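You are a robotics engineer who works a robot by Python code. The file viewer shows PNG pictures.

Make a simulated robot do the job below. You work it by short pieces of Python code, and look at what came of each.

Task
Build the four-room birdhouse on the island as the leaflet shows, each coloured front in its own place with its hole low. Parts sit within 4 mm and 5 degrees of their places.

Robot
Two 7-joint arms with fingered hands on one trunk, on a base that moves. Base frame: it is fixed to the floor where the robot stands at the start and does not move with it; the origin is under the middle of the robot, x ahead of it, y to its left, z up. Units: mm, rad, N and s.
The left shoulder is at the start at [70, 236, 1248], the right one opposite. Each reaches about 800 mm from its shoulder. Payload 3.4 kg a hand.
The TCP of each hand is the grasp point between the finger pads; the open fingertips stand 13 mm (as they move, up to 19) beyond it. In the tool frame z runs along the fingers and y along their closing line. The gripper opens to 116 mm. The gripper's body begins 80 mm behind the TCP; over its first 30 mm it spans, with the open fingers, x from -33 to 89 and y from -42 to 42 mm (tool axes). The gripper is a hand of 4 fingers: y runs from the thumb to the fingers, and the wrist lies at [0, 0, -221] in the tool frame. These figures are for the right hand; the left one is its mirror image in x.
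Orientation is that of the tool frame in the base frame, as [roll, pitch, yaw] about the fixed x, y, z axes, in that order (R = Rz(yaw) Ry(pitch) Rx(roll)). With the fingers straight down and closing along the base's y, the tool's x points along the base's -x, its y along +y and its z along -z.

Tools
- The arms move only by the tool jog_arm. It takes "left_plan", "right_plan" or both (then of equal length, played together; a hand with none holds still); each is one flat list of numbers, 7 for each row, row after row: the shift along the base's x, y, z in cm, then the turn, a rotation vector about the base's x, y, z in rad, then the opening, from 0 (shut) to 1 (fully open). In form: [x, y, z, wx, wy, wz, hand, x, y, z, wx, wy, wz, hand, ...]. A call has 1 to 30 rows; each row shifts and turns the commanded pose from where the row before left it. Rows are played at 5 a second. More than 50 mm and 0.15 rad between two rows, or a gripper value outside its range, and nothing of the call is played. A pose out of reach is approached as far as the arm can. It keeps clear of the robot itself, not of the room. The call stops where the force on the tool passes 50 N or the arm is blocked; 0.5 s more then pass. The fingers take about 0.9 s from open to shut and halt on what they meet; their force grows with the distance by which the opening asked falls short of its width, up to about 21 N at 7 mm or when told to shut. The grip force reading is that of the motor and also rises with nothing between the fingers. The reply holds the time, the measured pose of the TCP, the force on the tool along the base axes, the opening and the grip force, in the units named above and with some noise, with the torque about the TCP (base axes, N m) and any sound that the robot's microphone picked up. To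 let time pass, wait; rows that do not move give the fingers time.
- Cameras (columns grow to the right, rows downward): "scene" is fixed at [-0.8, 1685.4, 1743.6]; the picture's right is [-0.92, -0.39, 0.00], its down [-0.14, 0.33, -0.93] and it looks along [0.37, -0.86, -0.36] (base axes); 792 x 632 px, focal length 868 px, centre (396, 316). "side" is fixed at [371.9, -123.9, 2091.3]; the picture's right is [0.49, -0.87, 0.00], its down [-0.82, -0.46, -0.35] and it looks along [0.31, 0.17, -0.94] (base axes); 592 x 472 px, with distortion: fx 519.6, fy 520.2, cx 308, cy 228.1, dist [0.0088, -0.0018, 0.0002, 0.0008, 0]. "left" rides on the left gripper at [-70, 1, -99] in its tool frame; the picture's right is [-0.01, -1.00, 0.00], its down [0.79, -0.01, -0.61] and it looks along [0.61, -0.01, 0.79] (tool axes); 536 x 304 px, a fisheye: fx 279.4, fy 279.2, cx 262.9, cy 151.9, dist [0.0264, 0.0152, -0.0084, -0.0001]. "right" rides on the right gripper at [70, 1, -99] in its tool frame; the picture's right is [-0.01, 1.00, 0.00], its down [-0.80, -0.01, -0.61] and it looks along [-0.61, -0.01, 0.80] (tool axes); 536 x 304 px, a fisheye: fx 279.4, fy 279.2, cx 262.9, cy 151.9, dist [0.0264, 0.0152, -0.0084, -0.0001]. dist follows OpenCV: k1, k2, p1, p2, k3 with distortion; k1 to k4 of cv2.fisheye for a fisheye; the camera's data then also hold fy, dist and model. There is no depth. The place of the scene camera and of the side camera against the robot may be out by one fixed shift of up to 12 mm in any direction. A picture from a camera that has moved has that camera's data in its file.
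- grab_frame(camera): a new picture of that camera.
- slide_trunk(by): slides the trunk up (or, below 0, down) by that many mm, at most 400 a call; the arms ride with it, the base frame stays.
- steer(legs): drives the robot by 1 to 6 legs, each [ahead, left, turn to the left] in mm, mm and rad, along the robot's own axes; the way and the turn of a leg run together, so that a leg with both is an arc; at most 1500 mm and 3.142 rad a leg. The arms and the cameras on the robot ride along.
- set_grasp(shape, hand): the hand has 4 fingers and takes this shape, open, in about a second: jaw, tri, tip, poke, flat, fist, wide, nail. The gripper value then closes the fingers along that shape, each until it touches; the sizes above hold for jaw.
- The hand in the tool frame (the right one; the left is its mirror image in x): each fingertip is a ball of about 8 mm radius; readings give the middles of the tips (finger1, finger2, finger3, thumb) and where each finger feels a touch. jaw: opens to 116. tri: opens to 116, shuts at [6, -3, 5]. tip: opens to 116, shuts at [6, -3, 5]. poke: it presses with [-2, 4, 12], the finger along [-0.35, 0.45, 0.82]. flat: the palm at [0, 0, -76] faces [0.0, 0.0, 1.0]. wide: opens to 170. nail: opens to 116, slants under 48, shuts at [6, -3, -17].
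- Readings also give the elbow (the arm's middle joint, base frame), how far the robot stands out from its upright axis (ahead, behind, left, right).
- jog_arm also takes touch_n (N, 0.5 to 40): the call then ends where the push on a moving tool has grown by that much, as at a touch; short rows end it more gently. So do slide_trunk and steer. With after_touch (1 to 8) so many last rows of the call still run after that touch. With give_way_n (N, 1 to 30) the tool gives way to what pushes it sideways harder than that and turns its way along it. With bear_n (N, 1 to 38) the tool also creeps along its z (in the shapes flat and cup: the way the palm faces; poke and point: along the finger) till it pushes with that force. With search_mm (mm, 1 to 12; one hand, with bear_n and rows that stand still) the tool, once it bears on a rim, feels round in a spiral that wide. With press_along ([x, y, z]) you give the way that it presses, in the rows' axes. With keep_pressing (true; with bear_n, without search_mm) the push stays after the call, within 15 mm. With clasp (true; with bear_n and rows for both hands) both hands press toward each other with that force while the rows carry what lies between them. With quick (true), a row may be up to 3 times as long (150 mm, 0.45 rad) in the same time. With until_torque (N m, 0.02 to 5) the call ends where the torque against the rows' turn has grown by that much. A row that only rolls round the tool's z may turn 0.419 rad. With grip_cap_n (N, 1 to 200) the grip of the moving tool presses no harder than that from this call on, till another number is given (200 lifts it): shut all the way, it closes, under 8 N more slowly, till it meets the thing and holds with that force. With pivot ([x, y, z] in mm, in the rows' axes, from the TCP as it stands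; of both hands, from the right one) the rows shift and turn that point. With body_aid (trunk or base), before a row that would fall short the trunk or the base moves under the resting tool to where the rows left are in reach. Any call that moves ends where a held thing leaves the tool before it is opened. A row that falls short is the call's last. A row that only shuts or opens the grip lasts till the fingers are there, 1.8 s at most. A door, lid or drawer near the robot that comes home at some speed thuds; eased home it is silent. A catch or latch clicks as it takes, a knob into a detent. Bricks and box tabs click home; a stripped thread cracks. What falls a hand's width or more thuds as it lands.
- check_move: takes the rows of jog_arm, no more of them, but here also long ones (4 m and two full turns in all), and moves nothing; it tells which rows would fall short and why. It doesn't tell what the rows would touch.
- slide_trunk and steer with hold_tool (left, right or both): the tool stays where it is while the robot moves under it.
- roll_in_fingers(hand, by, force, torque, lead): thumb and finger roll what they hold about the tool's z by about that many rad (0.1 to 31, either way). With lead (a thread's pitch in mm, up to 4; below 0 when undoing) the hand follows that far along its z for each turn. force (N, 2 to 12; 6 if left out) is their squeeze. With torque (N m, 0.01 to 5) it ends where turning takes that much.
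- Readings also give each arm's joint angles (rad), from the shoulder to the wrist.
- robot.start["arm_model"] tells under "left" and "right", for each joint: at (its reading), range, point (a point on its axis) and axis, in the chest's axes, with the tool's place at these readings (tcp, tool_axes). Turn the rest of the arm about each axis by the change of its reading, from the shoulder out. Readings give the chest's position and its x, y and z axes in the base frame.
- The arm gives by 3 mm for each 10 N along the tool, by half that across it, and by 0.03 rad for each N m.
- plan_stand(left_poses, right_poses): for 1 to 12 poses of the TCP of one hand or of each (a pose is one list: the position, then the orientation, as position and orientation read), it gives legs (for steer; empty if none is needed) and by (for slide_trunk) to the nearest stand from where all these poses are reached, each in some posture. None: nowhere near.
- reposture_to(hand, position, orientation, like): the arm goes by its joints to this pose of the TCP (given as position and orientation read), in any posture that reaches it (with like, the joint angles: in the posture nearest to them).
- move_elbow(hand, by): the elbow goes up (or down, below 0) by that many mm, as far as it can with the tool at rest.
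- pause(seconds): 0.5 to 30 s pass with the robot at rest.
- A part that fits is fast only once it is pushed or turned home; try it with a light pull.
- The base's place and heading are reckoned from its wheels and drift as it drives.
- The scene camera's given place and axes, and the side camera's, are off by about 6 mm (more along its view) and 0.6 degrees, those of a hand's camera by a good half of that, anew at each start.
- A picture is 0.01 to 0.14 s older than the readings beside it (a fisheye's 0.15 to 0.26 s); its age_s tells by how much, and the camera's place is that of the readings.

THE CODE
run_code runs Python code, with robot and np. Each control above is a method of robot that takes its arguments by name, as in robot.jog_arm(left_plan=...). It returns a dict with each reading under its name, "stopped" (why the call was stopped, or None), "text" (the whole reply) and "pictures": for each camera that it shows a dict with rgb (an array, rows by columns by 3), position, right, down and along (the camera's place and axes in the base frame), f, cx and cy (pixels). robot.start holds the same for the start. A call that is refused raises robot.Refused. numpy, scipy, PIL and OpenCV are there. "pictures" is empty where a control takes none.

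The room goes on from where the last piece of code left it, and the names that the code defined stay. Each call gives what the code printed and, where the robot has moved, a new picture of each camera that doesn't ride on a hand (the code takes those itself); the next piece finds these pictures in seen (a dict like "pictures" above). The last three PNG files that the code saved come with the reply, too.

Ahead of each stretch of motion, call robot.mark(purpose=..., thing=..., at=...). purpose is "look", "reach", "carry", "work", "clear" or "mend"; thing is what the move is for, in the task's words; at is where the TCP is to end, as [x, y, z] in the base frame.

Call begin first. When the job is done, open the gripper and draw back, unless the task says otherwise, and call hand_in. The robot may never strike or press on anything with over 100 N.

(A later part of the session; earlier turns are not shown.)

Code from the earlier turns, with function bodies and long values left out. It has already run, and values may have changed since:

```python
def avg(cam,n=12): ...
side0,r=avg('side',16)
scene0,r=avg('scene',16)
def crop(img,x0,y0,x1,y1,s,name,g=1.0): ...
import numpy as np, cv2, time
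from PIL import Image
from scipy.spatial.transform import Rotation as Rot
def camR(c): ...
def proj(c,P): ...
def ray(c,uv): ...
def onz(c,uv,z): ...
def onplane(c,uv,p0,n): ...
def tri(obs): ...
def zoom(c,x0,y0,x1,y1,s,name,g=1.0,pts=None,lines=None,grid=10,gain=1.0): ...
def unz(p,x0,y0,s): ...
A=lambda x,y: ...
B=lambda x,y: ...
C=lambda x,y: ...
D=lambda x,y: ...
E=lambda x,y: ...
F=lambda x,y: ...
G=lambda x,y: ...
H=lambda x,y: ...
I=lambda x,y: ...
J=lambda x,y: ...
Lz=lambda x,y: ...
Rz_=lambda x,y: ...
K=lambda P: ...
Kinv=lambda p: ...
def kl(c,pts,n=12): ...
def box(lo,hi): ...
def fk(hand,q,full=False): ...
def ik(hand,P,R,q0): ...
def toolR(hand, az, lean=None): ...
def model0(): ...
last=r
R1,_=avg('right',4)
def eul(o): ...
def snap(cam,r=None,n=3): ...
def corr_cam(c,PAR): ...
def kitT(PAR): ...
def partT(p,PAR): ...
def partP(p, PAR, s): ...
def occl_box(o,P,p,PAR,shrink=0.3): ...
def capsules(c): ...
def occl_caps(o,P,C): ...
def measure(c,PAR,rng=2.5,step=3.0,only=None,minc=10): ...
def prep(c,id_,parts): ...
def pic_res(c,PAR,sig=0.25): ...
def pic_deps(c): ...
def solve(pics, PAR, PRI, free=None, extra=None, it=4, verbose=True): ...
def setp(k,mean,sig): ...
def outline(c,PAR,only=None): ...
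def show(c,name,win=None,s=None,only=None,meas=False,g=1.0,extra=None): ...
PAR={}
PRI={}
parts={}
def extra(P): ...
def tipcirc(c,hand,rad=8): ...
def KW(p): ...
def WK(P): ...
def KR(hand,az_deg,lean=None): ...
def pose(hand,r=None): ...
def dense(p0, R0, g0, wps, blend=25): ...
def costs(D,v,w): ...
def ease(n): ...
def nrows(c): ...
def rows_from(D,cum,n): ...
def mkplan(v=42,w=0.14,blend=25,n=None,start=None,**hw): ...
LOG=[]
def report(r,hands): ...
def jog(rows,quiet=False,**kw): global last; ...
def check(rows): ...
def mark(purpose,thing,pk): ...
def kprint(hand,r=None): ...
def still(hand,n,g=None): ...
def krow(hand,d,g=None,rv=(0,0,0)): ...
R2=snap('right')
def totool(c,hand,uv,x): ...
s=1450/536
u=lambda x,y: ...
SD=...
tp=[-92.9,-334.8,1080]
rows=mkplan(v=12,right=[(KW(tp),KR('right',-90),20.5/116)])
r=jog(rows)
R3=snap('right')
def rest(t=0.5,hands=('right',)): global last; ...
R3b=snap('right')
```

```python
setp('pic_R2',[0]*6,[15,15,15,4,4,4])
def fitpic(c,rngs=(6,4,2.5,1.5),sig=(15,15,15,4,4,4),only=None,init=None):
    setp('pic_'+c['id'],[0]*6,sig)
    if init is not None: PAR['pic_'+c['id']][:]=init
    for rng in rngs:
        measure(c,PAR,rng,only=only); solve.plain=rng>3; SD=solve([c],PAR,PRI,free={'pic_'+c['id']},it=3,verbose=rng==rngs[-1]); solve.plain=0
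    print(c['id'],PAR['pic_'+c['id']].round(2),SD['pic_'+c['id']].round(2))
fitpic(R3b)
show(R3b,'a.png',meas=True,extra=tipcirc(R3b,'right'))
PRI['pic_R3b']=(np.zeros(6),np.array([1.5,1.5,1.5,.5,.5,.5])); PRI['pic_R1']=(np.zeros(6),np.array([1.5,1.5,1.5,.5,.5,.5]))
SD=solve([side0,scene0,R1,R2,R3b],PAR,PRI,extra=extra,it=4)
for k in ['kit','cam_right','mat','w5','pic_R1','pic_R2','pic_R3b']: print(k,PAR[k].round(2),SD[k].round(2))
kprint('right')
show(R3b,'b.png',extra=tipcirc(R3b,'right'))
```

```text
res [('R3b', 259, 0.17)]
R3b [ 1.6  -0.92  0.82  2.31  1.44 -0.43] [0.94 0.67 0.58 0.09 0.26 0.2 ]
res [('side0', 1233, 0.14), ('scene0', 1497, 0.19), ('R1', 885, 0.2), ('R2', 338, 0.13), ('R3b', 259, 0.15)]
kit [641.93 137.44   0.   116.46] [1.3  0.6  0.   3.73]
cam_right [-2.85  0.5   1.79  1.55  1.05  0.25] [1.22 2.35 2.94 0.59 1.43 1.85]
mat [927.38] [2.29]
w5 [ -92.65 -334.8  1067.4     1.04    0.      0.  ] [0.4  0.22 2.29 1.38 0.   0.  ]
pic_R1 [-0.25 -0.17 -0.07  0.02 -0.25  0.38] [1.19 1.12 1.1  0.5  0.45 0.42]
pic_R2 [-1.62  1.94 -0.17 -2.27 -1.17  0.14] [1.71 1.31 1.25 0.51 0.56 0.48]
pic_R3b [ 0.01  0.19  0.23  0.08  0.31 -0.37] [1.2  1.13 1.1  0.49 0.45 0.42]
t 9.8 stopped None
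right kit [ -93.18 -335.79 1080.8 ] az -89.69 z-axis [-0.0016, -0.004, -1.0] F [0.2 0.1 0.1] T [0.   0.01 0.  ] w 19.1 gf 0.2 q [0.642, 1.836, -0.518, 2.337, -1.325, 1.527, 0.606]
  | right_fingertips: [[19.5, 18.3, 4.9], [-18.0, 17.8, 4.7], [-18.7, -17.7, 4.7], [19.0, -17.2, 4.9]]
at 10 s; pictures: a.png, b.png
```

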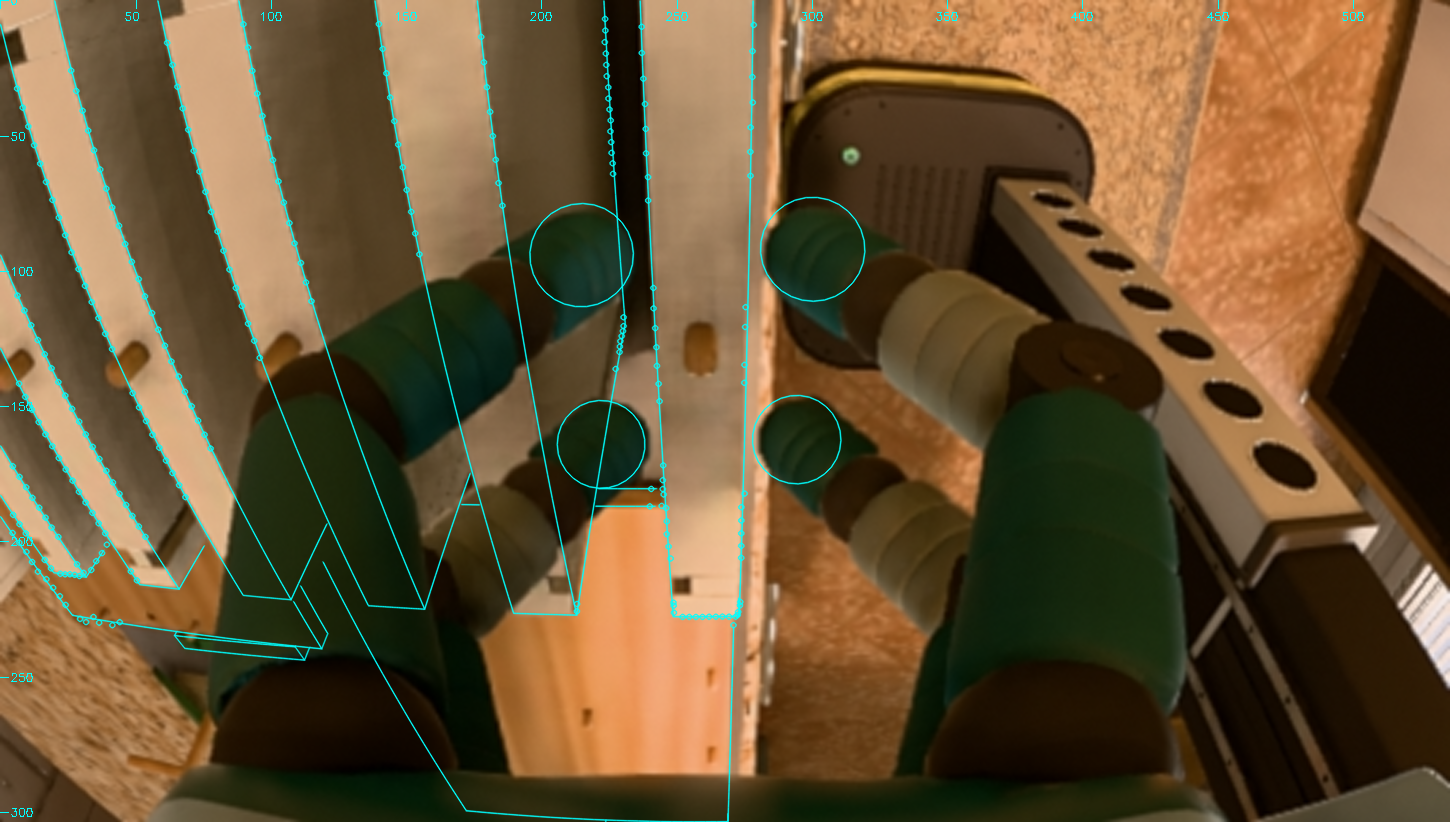

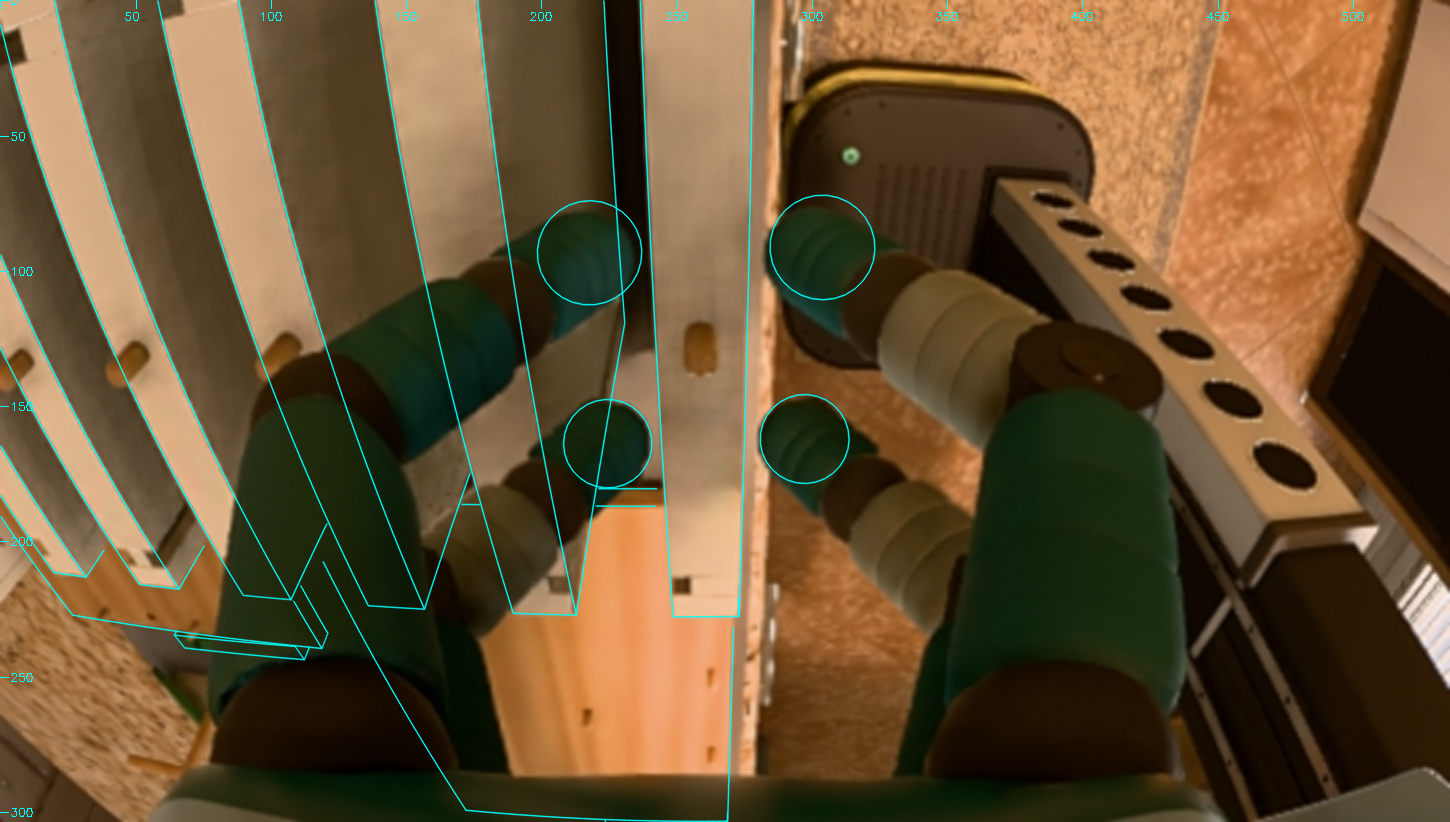

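```python
p,R=pose('right',R1['st'])
for rows,kw,_ in LOG:
    for row in rows['right']: p=p+row[:3]*10; R=Rot.from_rotvec(row[3:6]).as_matrix()@R
pm,Rm=pose('right'); print('cmd-meas',p-pm,Rot.from_matrix(R@Rm.T).as_rotvec())
tp=[-92.7,-334.9,1064]
rows=mkplan(v=5,right=[(KW(tp),KR('right',-90))])
r=jog(rows,touch_n=3)
```

```text
cmd-meas [0.953 0.236 0.   ] [-0.001 -0.002 -0.002]
t 11.3 stopped None
right kit [ -91.71 -334.45 1065.3 ] az -90.15 z-axis [0.0056, -0.002, -1.0] F [-0.2 -0.3 -0.2] T [-0.02 -0.01  0.01] w 19.1 gf 0.1 q [0.621, 1.841, -0.562, 2.349, -1.367, 1.468, 0.618]
  | right_fingertips: [[19.5, 18.3, 4.9], [-18.0, 17.8, 4.7], [-18.7, -17.7, 4.7], [19.0, -17.2, 4.9]]
  | right joints allow a turn about the tool's z of: [2.443, -3.491]
at 11 s; pictures: scene, side
```

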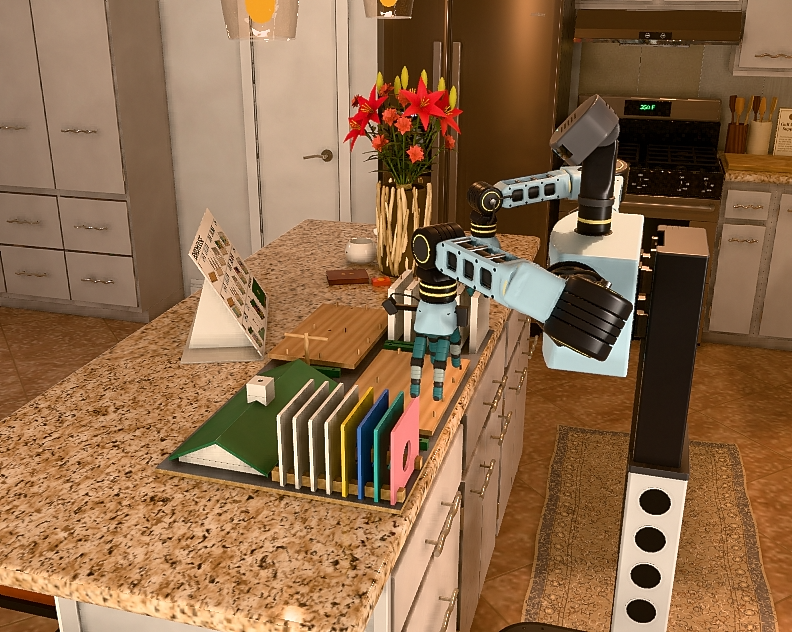

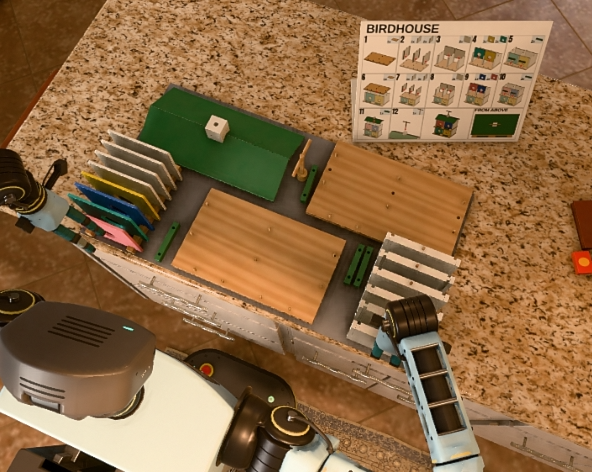

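```python
rows={'right':np.vstack([krow('right',[-0.7,0,-1.0]),still('right',2,0.0)])}
r=jog(rows)
R4=snap('right'); prep(R4,'R4',parts); show(R4,'a.png',extra=tipcirc(R4,'right'))
```

```text
t 12.4 stopped None
right kit [ -92.95 -335.51 1062.2 ] az -90.15 z-axis [0.0036, -0.002, -1.0] F [-0.1  0.1 -0.2] T [0.   0.03 0.02] w 12.5 gf 21.2 q [0.621, 1.847, -0.567, 2.354, -1.367, 1.463, 0.618]
  | right_fingertips: [[19.4, 14.3, 3.6], [-19.1, 13.3, 3.5], [-19.7, -12.6, 3.6], [18.8, -11.4, 3.7]]
  | right_touch: [[18.9, 9.1, 4.0], [-19.5, 8.0, 4.1], [-19.1, -8.5, 3.5], [18.6, -6.2, 3.8]]
  | right joints allow a turn about the tool's z of: [2.443, -3.491]
at 12 s; pictures: scene, side, a.png
```

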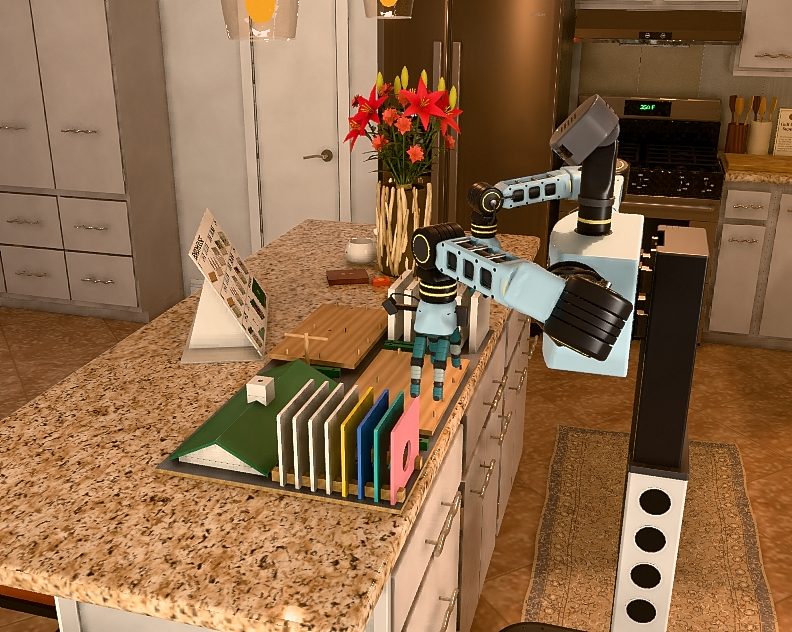

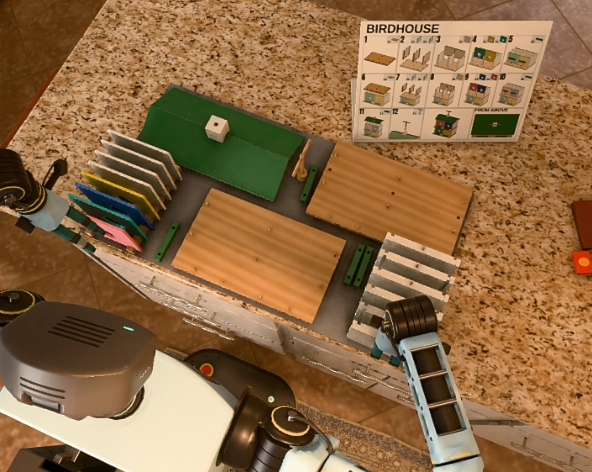

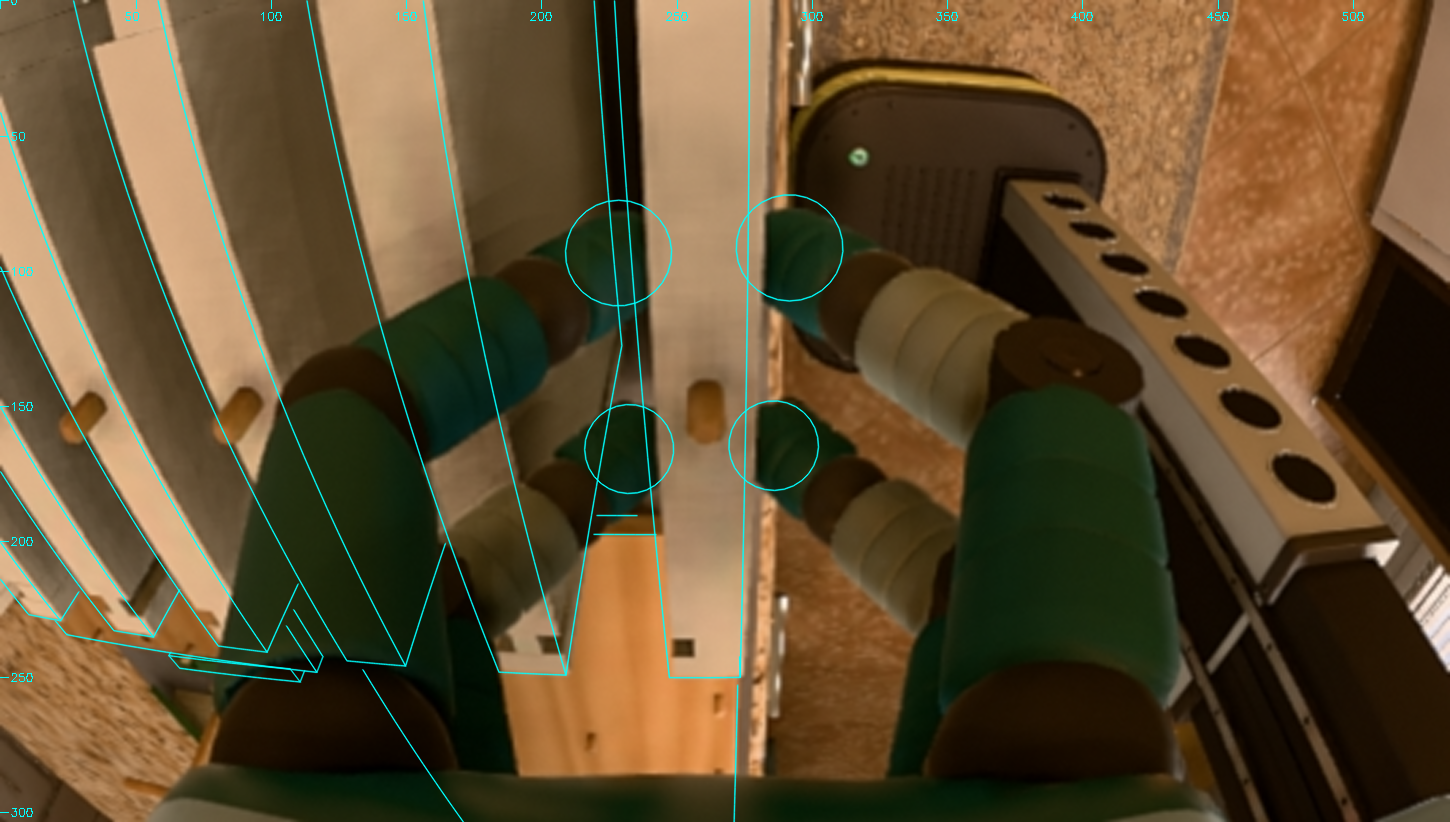

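```python
rest()
R4=snap('right'); prep(R4,'R4',parts)
def manual(c,pts,sig=(30,30,30,5,5,5)):
    setp('pic_'+c['id'],[0]*6,sig); c['pts']=pts; c['M']={}; solve.plain=1; solve([c],PAR,PRI,free={'pic_'+c['id']},verbose=False); solve.plain=0; c['pts']=[]; return PAR['pic_'+c['id']].copy()
fitpic(R4,rngs=(8,8,6,4,2.5,1.5),sig=(30,30,30,5,5,5),only=['w0','w1','w2','w3','w4','base','floor'])
show(R4,'a.png',meas=True)
```

```text
t 12.9 stopped None
right kit [ -92.85 -335.53 1062.2 ] az -90.15 z-axis [0.0036, -0.002, -1.0] F [-0.5 -0.1 -0. ] T [-0.02  0.04  0.02] w 12.5 gf 20.7 q [0.621, 1.845, -0.567, 2.354, -1.367, 1.463, 0.618]
  | right_fingertips: [[19.4, 14.3, 3.6], [-19.1, 13.3, 3.5], [-19.7, -12.6, 3.6], [18.8, -11.4, 3.7]]
  | right_touch: [[19.6, 9.2, 4.0], [-19.3, 8.2, 4.1], [-18.9, -7.5, 4.2], [19.3, -6.6, 3.5]]
res [('R4', 157, 0.17)]
R4 [ 0.15  1.8   0.06 -0.97  0.26 -0.85] [1.23 1.01 1.32 0.11 0.42 0.32]
at 13 s; pictures: scene, side, a.png
```

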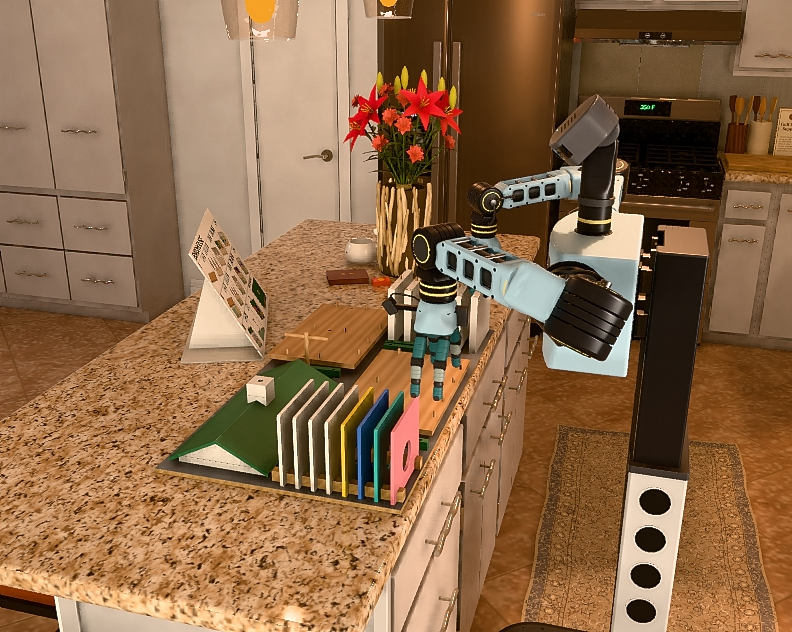

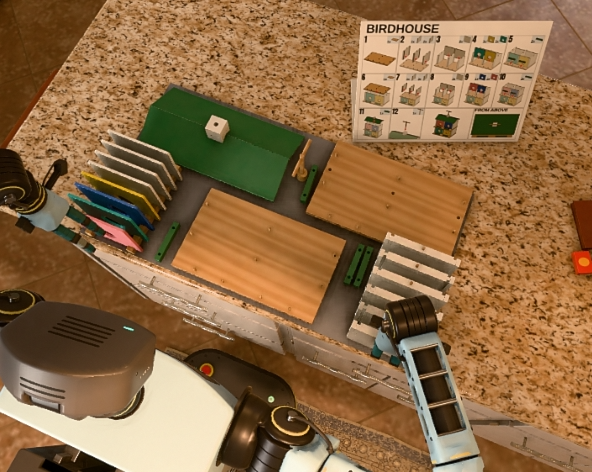

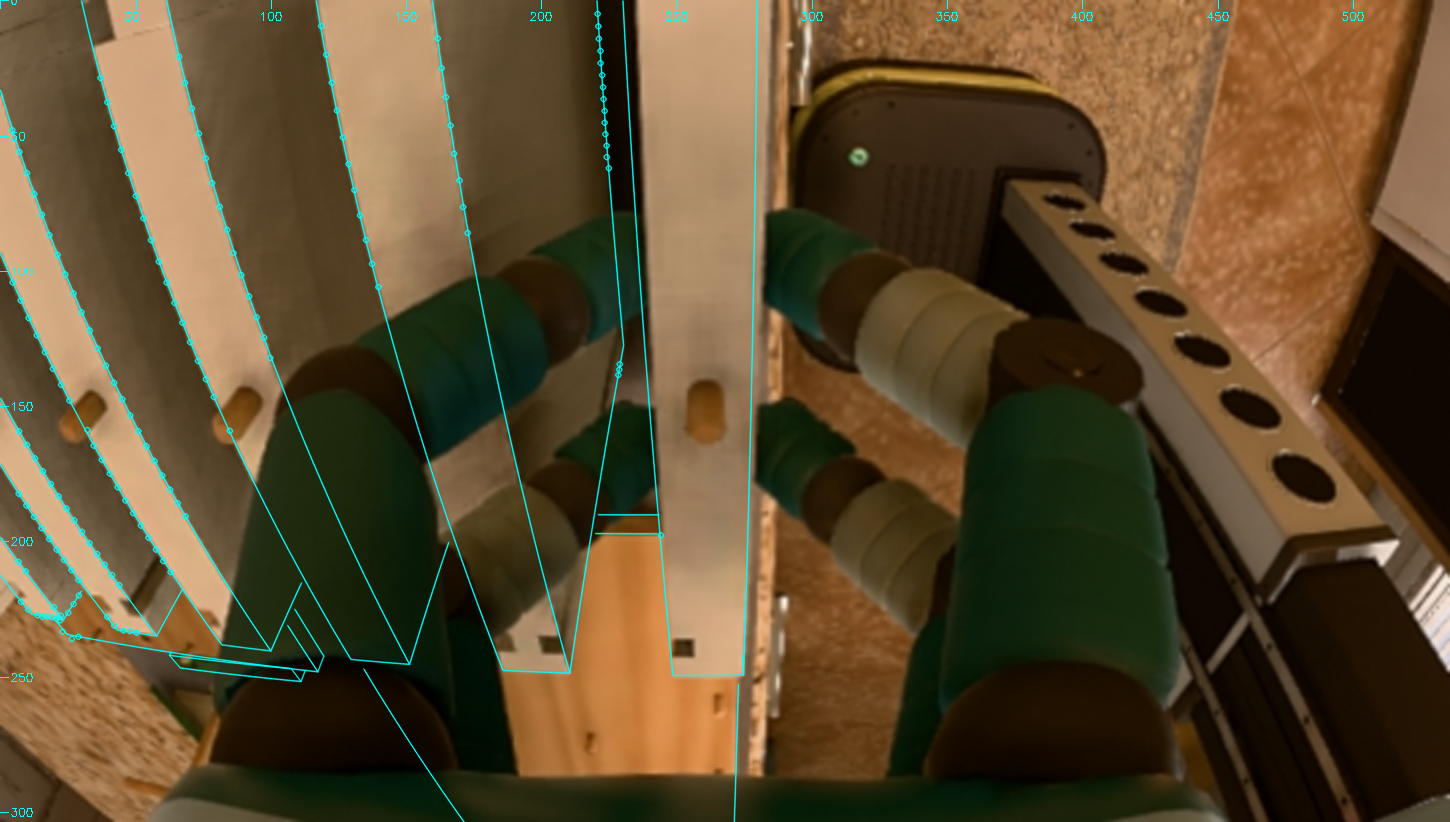

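```python
def cyl(c,P0,P1,rad):
    cc=corr_cam(c,PAR); ax=(P1-P0)/np.linalg.norm(P1-P0); e1=np.cross(ax,[0.3,0.9,0.1]); e1/=np.linalg.norm(e1); e2=np.cross(ax,e1); a=np.linspace(0,2*np.pi,25)
    ring=rad*(np.cos(a)[:,None]*e1+np.sin(a)[:,None]*e2)
    return [proj(cc,P0+ring),proj(cc,P1+ring)]
def pl(name,xyz,c=None):
    R,t=partT((c['parts'] if c else parts)[name],PAR); return R@np.array(xyz,float)+t
ex=cyl(R4,pl('w3',[0,0,0]),pl('w3',[0,0,10]),3)+cyl(R4,pl('w2',[0,0,0]),pl('w2',[0,0,10]),3)
a=zoom(R4,10,125,110,185,7,None,lines=ex)
ex=cyl(R3b,pl('w5',[0,0,0]),pl('w5',[0,0,10]),3)
b=zoom(R3b,210,100,310,160,7,None,lines=ex)
Image.fromarray(np.hstack([a,b])).save('a.png')
DOW=[(u,v) for v in(-163,0,163) for u in(-20,60)]+[(-93.5,v) for v in(-117,-47,47,117)]
def dowl(c,name='base',h=10): return sum([cyl(c,pl(name,[u,v,0],c),pl(name,[u,v,h],c),3) for u,v in DOW],[])
zoom(R1,350,25,536,150,7.5,'b.png',lines=dowl(R1))
zoom(scene0,270,295,480,425,7,'c.png',lines=dowl(scene0)+dowl(scene0,'floor'))
```

```text
at 13 s; pictures: a.png, b.png, c.png
```

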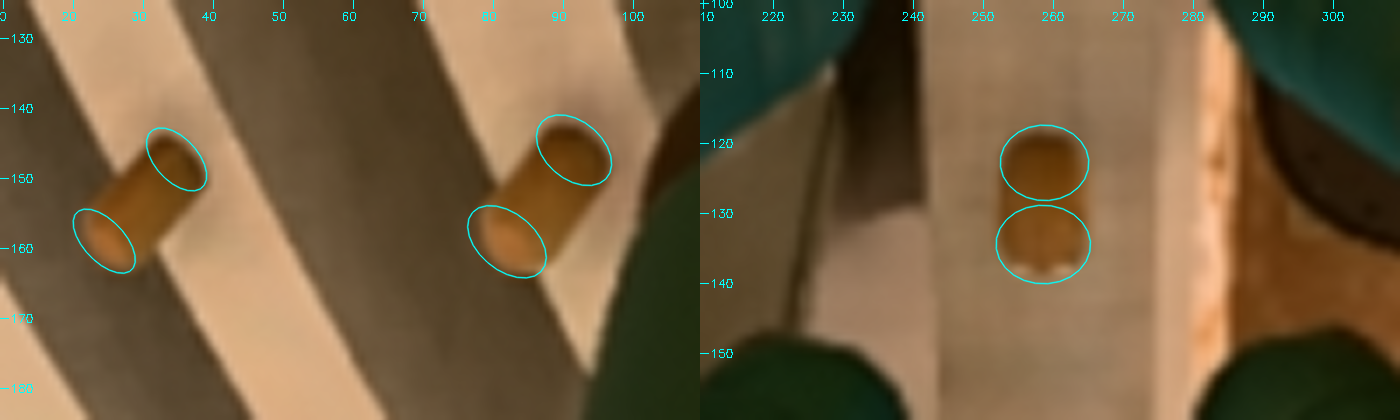

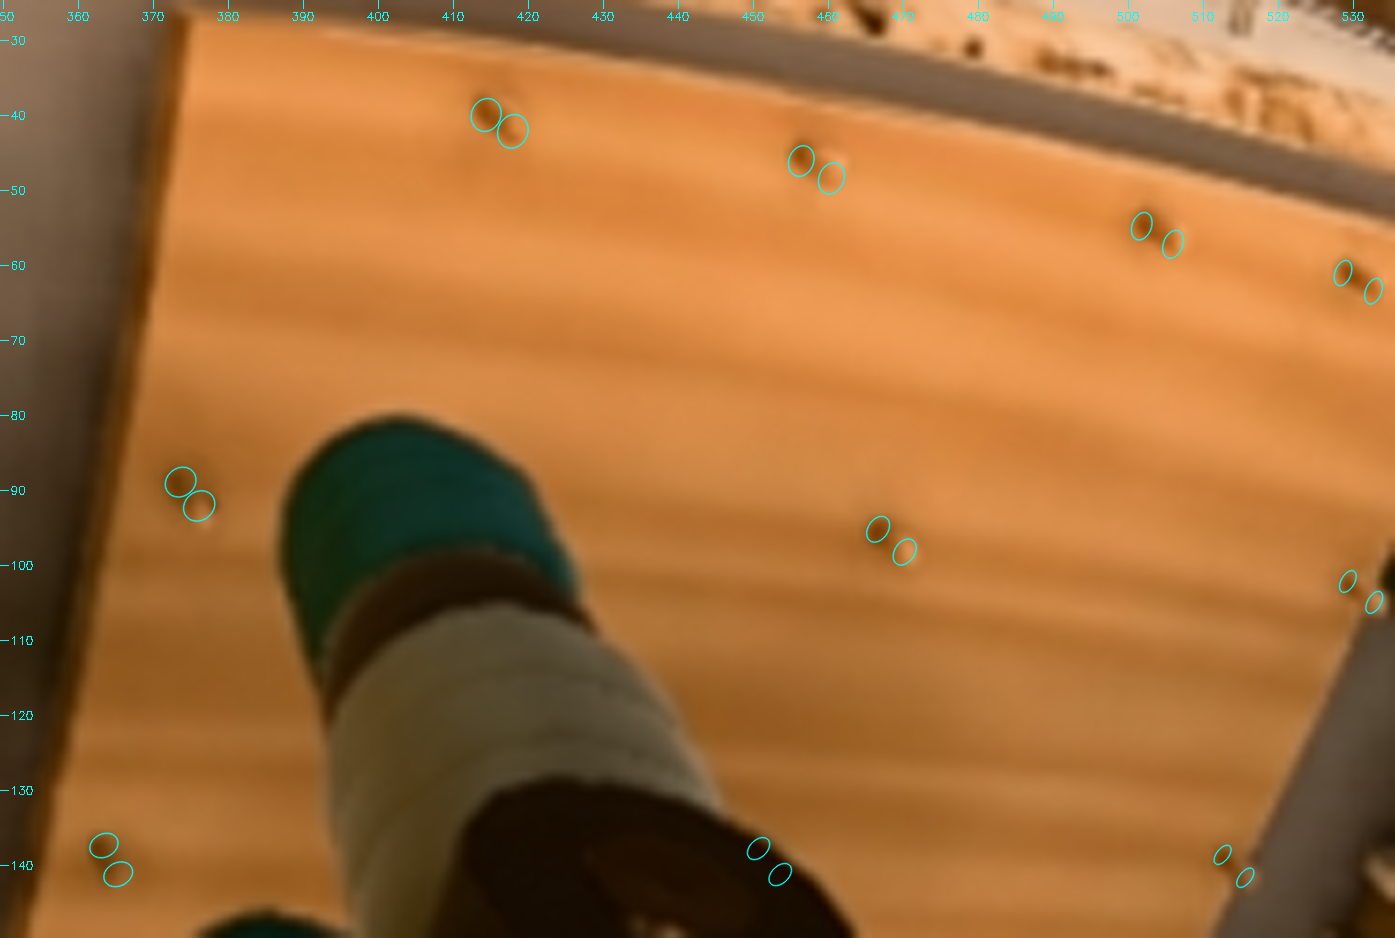

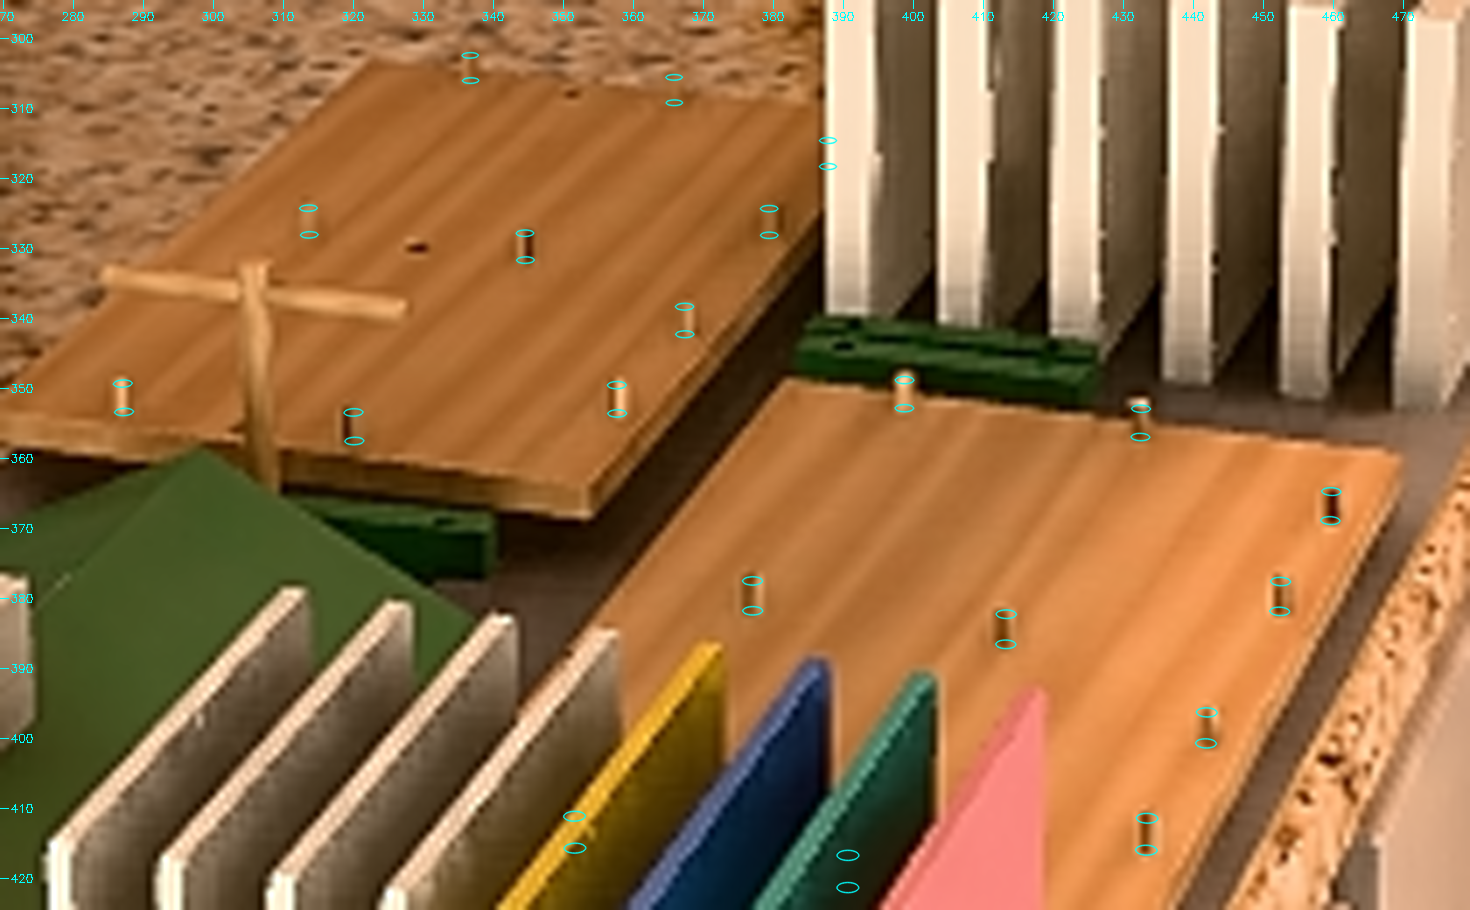

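```python
p0=WK(pose('right')[0])
rows=mkplan(v=36,blend=[25,60,18],right=[(KW([-94,p0[1],1118]),KR('right',-90)),(KW([-100,-215,1125]),KR('right',-90)),(KW([19.5,163,1125]),KR('right',-180)),(KW([19.5,163,1099]),None)],
            left=[(KW([-125,311,1165]),KR('left',45)),(KW([-110,310,1165]),KR('left',130)),])
print(len(rows['right']),check(rows))
mark('carry','left side wall',[19.5,163,1082])
r=jog(rows)
rest(hands=('right','left'))
def snapall(tag,parts,cams=('right','left','side','scene')):
    out={}
    for cam in cams:
        c=snap(cam); prep(c,cam[0:2]+tag,parts); out[cam]=c
    return out
```

```text
19 every row is in reach
left fingertips at the last pose, as now bent (base frame): [[437.0, 397.0, 1160.0], [465.0, 371.0, 1160.0], [555.0, 467.0, 1160.0], [527.0, 493.0, 1160.0]]
right fingertips at the last pose, as now bent (base frame): [[621.0, 314.0, 1095.0], [659.0, 318.0, 1095.0], [662.0, 293.0, 1095.0], [624.0, 288.0, 1095.0]]
t 18.2 stopped None
right kit [  19.78  163.27 1099.1 ] az -179.99 z-axis [0.007, 0.0016, -1.0] F [-0.1  0.5 -1.2] T [ 0.02 -0.    0.01] w 12.3 gf 20.8 q [1.74, -0.246, -1.525, 1.058, -1.436, 1.649, 2.882]
left kit [-110.65  309.21 1166.3 ] az 130.13 z-axis [-0.0017, 0.0011, -1.0] F [ 0.6  0.5 -0.1] T [ 0.01 -0.   -0.01] w 115.7 gf 0.1 q [0.335, 2.306, 0.028, 2.361, -0.787, 1.365, 1.288]
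  | left_fingertips: [[-19.0, 65.7, 5.3], [18.9, 66.1, 5.2], [19.2, -66.6, 4.5], [-19.1, -65.8, 4.7]]
  | right_fingertips: [[19.4, 14.3, 3.6], [-19.1, 13.3, 3.5], [-19.7, -12.6, 3.6], [18.8, -11.4, 3.7]]
  | right_touch: [[18.7, 9.1, 3.4], [-18.8, 7.4, 3.7], [-18.4, -7.8, 4.7], [18.8, -6.6, 3.9]]
  | left joints allow a turn about the tool's z of: [4.538, -1.92]
  | right joints allow a turn about the tool's z of: [0.175, -5.76]
t 18.7 stopped None
right kit [  19.42  163.71 1099.1 ] az -179.99 z-axis [0.007, 0.0016, -1.0] F [ 0.1 -0.2 -1.5] T [ 0.03 -0.02  0.01] w 12.3 gf 21.2 q [1.74, -0.248, -1.525, 1.059, -1.436, 1.649, 2.882]
left kit [-110.64  309.31 1166.3 ] az 130.13 z-axis [-0.0017, 0.0011, -1.0] F [ 0.1 -0.5  0.3] T [-0.04  0.01  0.01] w 115.7 gf 0.1 q [0.335, 2.306, 0.028, 2.361, -0.787, 1.365, 1.288]
  | left_fingertips: [[-19.0, 65.7, 5.3], [18.9, 66.1, 5.2], [19.2, -66.6, 4.5], [-19.1, -65.8, 4.7]]
  | right_fingertips: [[19.4, 14.3, 3.6], [-19.1, 13.3, 3.5], [-19.7, -12.6, 3.6], [18.8, -11.4, 3.7]]
  | right_touch: [[18.7, 8.9, 4.1], [-18.8, 8.1, 3.8], [-19.2, -8.0, 3.6], [19.3, -6.5, 4.9]]
at 19 s; pictures: scene, side
```

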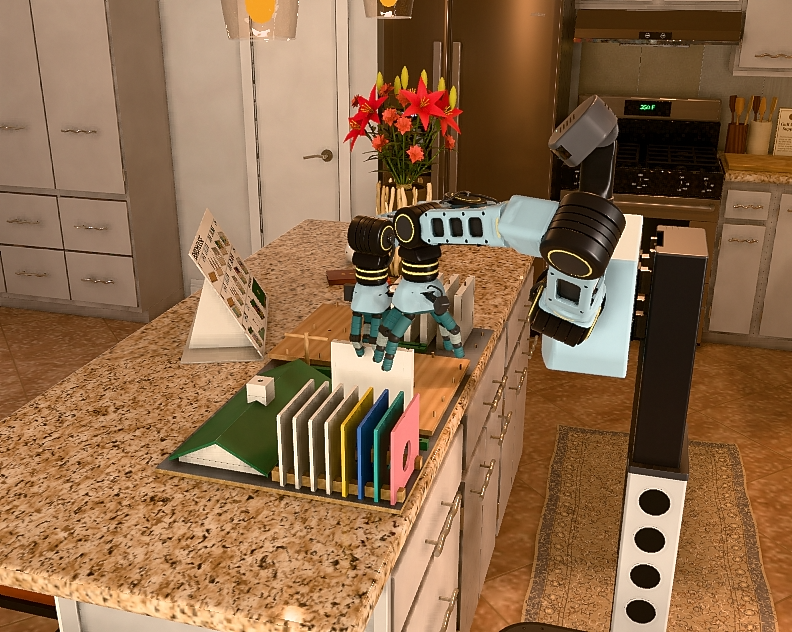

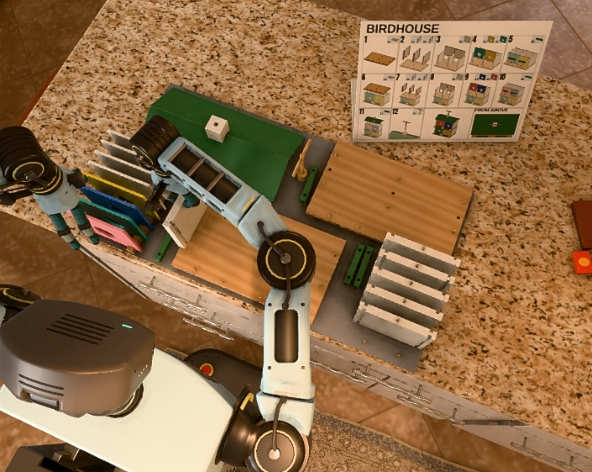

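```python
setp('w5a',[20,163,1104.3,0,0,0],[5,5,5,40,30,30]); parts['w5']=dict(pose='w5a',dim='d_wall',yaw0=0,kind='wall')
P5=snapall('5',parts)
show(P5['right'],'a.png'); show(P5['left'],'b.png'); 
a=show(P5['side'],None,(140,170,240,280),7); b=zoom(P5['side'],340,300,440,410,7,None)
Image.fromarray(np.hstack([a,b])).save('c.png')
```

```text
at 19 s; pictures: a.png, b.png, c.png
```

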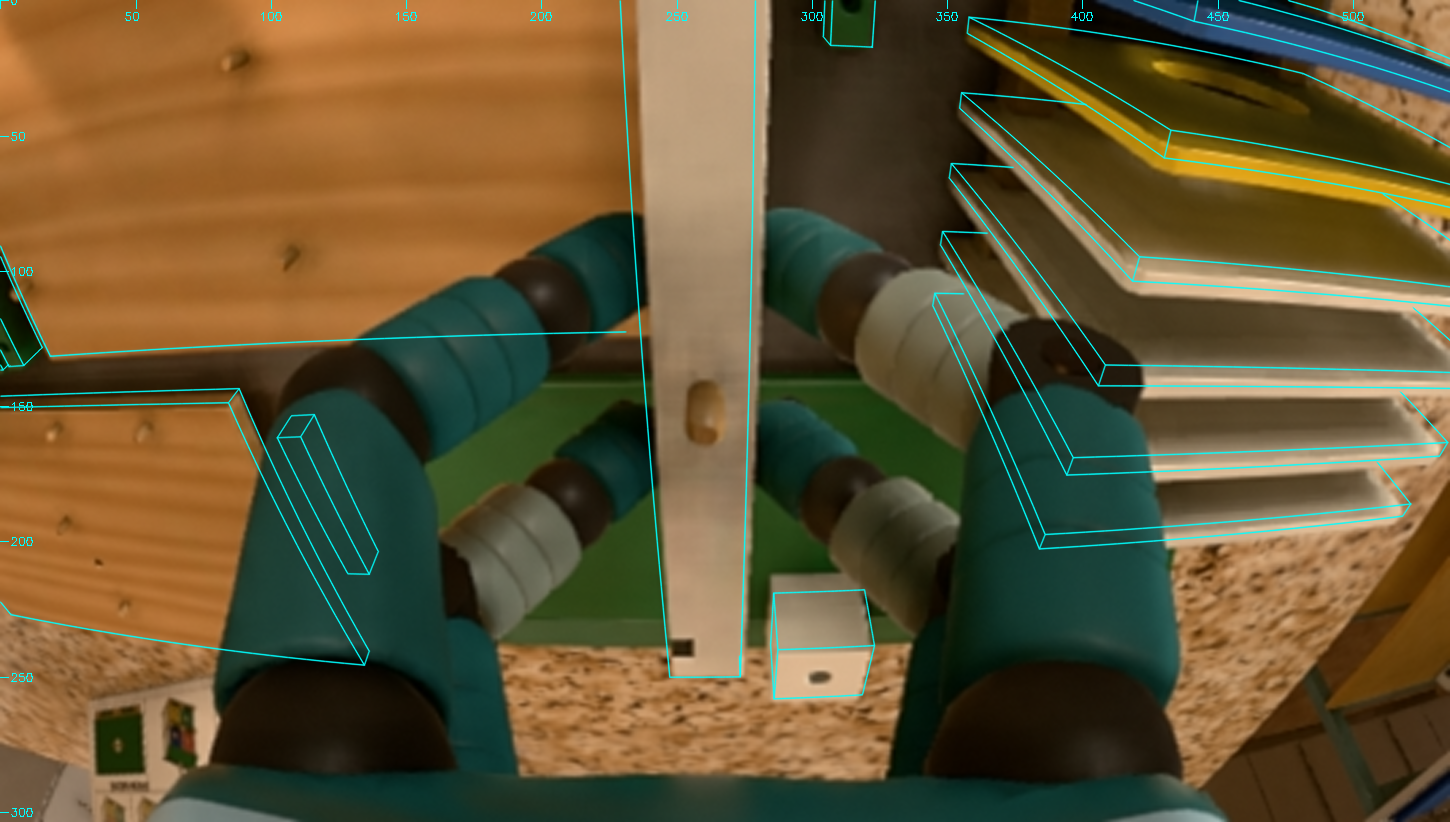

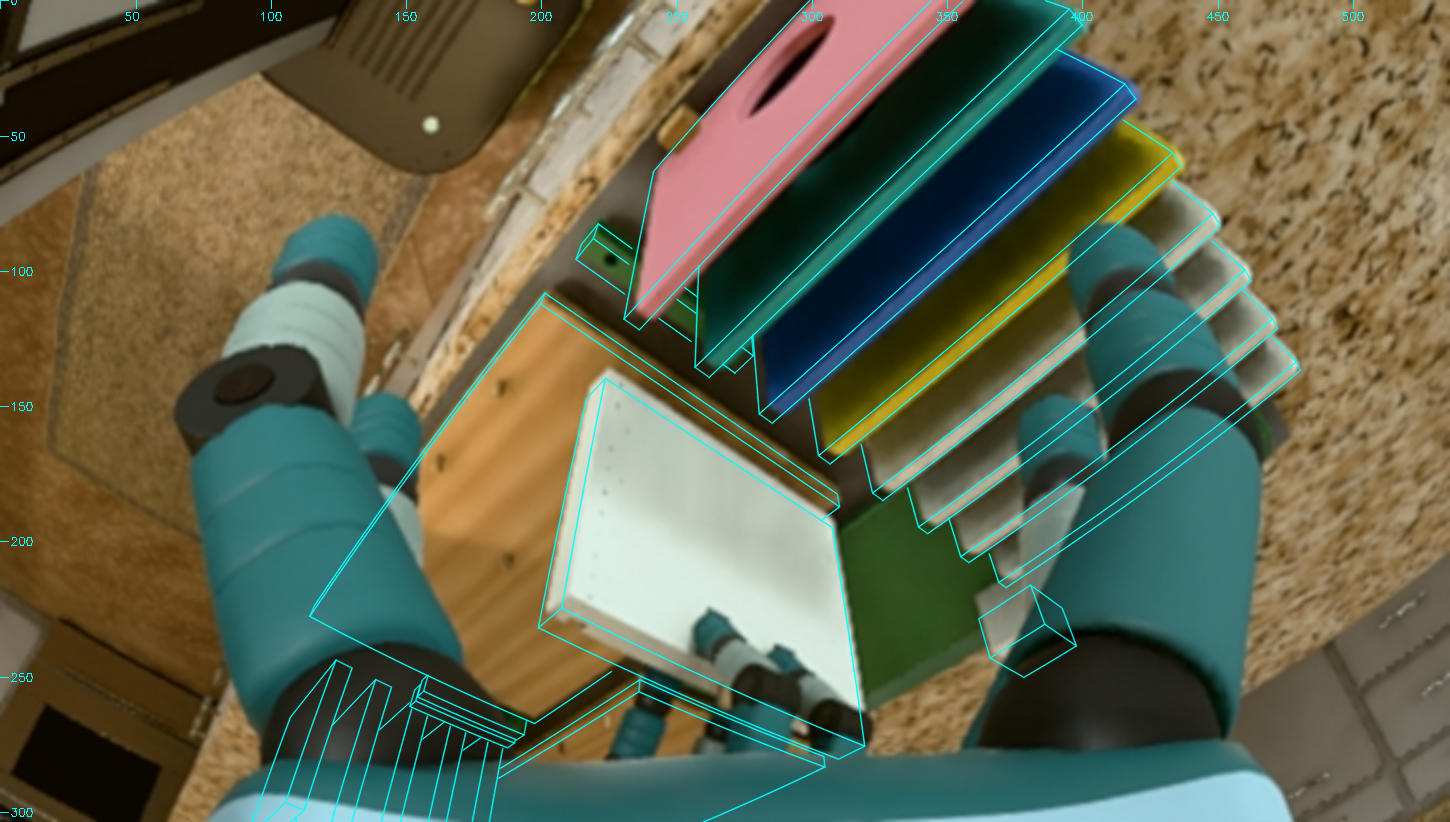

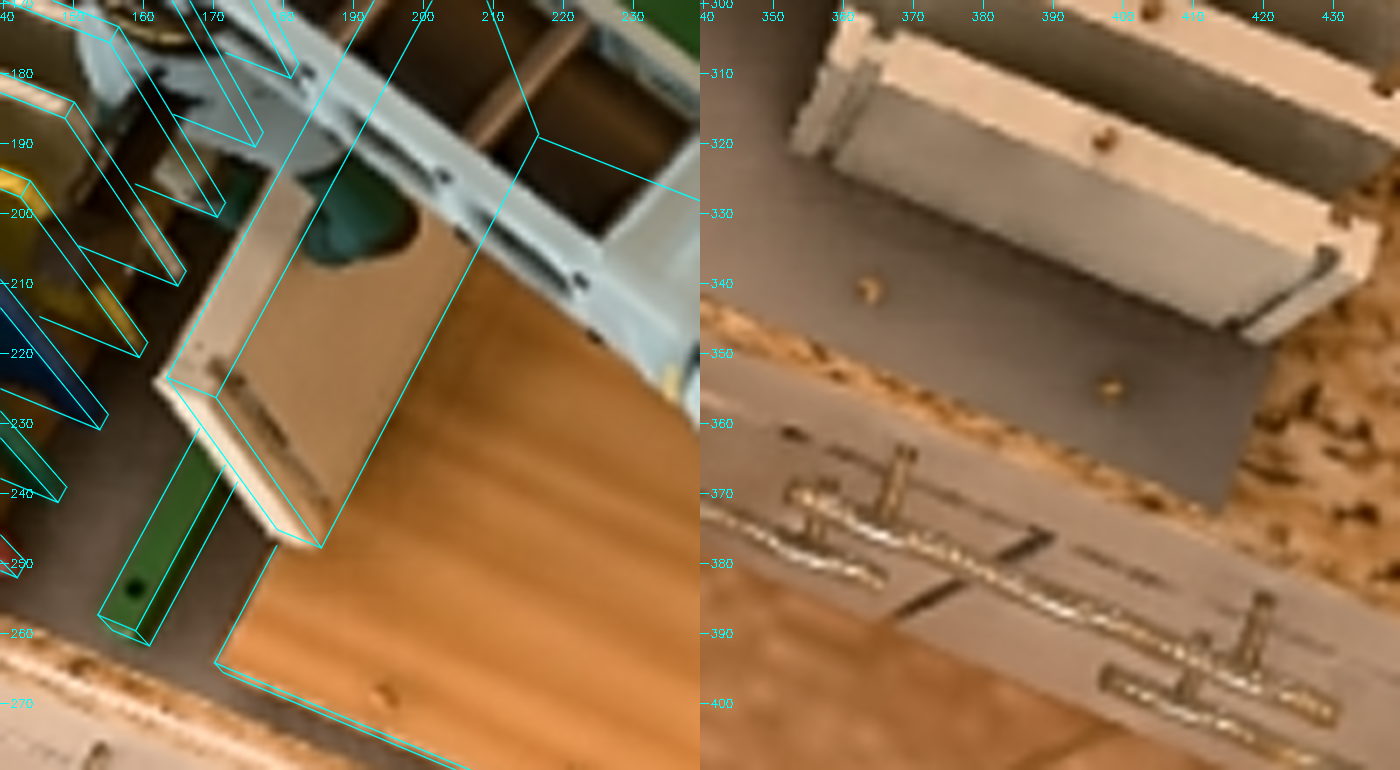

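```python
t=time.time()
static=[n for n in parts if n!='w5']
fitpic(P5['right'],rngs=(5,3,2,1.5),sig=(8,8,8,3,3,3),only=static)
fitpic(P5['left'],rngs=(7,6,4,2.5,1.5),sig=(10,10,10,4,4,4),only=static)
def locate(P,name,rngs=(6,4,2.5,1.5),cams=None,static=None,verbose=True):
    pics=[P[k] for k in (cams or P)]; pose_=pics[0]['parts'][name]['pose']
    keep=[{k:v for k,v in c['M'].items() if k!=name} for c in pics]
    for rng in rngs:
        for c,kp in zip(pics,keep):
            rr=rng if c['name'] in('left','right') else max(1.5,min(rng,2.5))
            M=measure(c,PAR,rr,only=[name]); 
            if rng==rngs[-1]: M.update(kp)
        solve.plain=rng>3
        fr={pose_}|({'pic_'+c['id'] for c in pics} if rng==rngs[-1] else set())
        SD=solve(pics,PAR,PRI,free=fr,it=4,verbose=verbose and rng==rngs[-1]); solve.plain=0
    a=PAR[pose_]; R,t_=partT(pics[0]['parts'][name],PAR); d=PAR[pics[0]['parts'][name]['dim']]
    if verbose: print(name,a.round(2),'sd',SD[pose_].round(2),'bottom centre',WK(R@[0,0,-d[2]]+t_).round(2),[(c['name'],len(c['M'].get(name,{'w':[]})['w'])) for c in pics])
    return a
locate(P5,'w5')
print(time.time()-t)
show(P5['right'],'a.png',meas=True); show(P5['left'],'b.png',(150,80,400,290),meas=True)
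a=show(P5['side'],None,(140,170,240,280),7,meas=True); b=show(P5['scene'],None,(320,320,420,430),7,meas=True)
Image.fromarray(np.hstack([a,b])).save('c.png')
```

```text
res [('ri5', 711, 0.21)]
ri5 [-2.58 -0.22 -0.6   1.02 -3.13 -1.2 ] [0.55 0.41 0.25 0.15 0.13 0.07]
res [('le5', 647, 0.22)]
le5 [-9.72  9.59  1.18 -5.53 -1.04 -0.48] [0.64 0.77 0.61 0.23 0.22 0.13]
res [('ri5', 771, 0.23), ('le5', 793, 0.19), ('si5', 42, 0.25), ('sc5', 50, 0.38)]
w5 [  17.31  165.24 1103.37   -7.72   -5.84   -4.04] sd [0.13 0.09 0.1  0.91 1.5  1.25] bottom centre [ 17.88 164.42 963.37] [('right', 60), ('left', 146), ('side', 42), ('scene', 50)]
48.76108908653259
at 19 s; pictures: a.png, b.png, c.png
```

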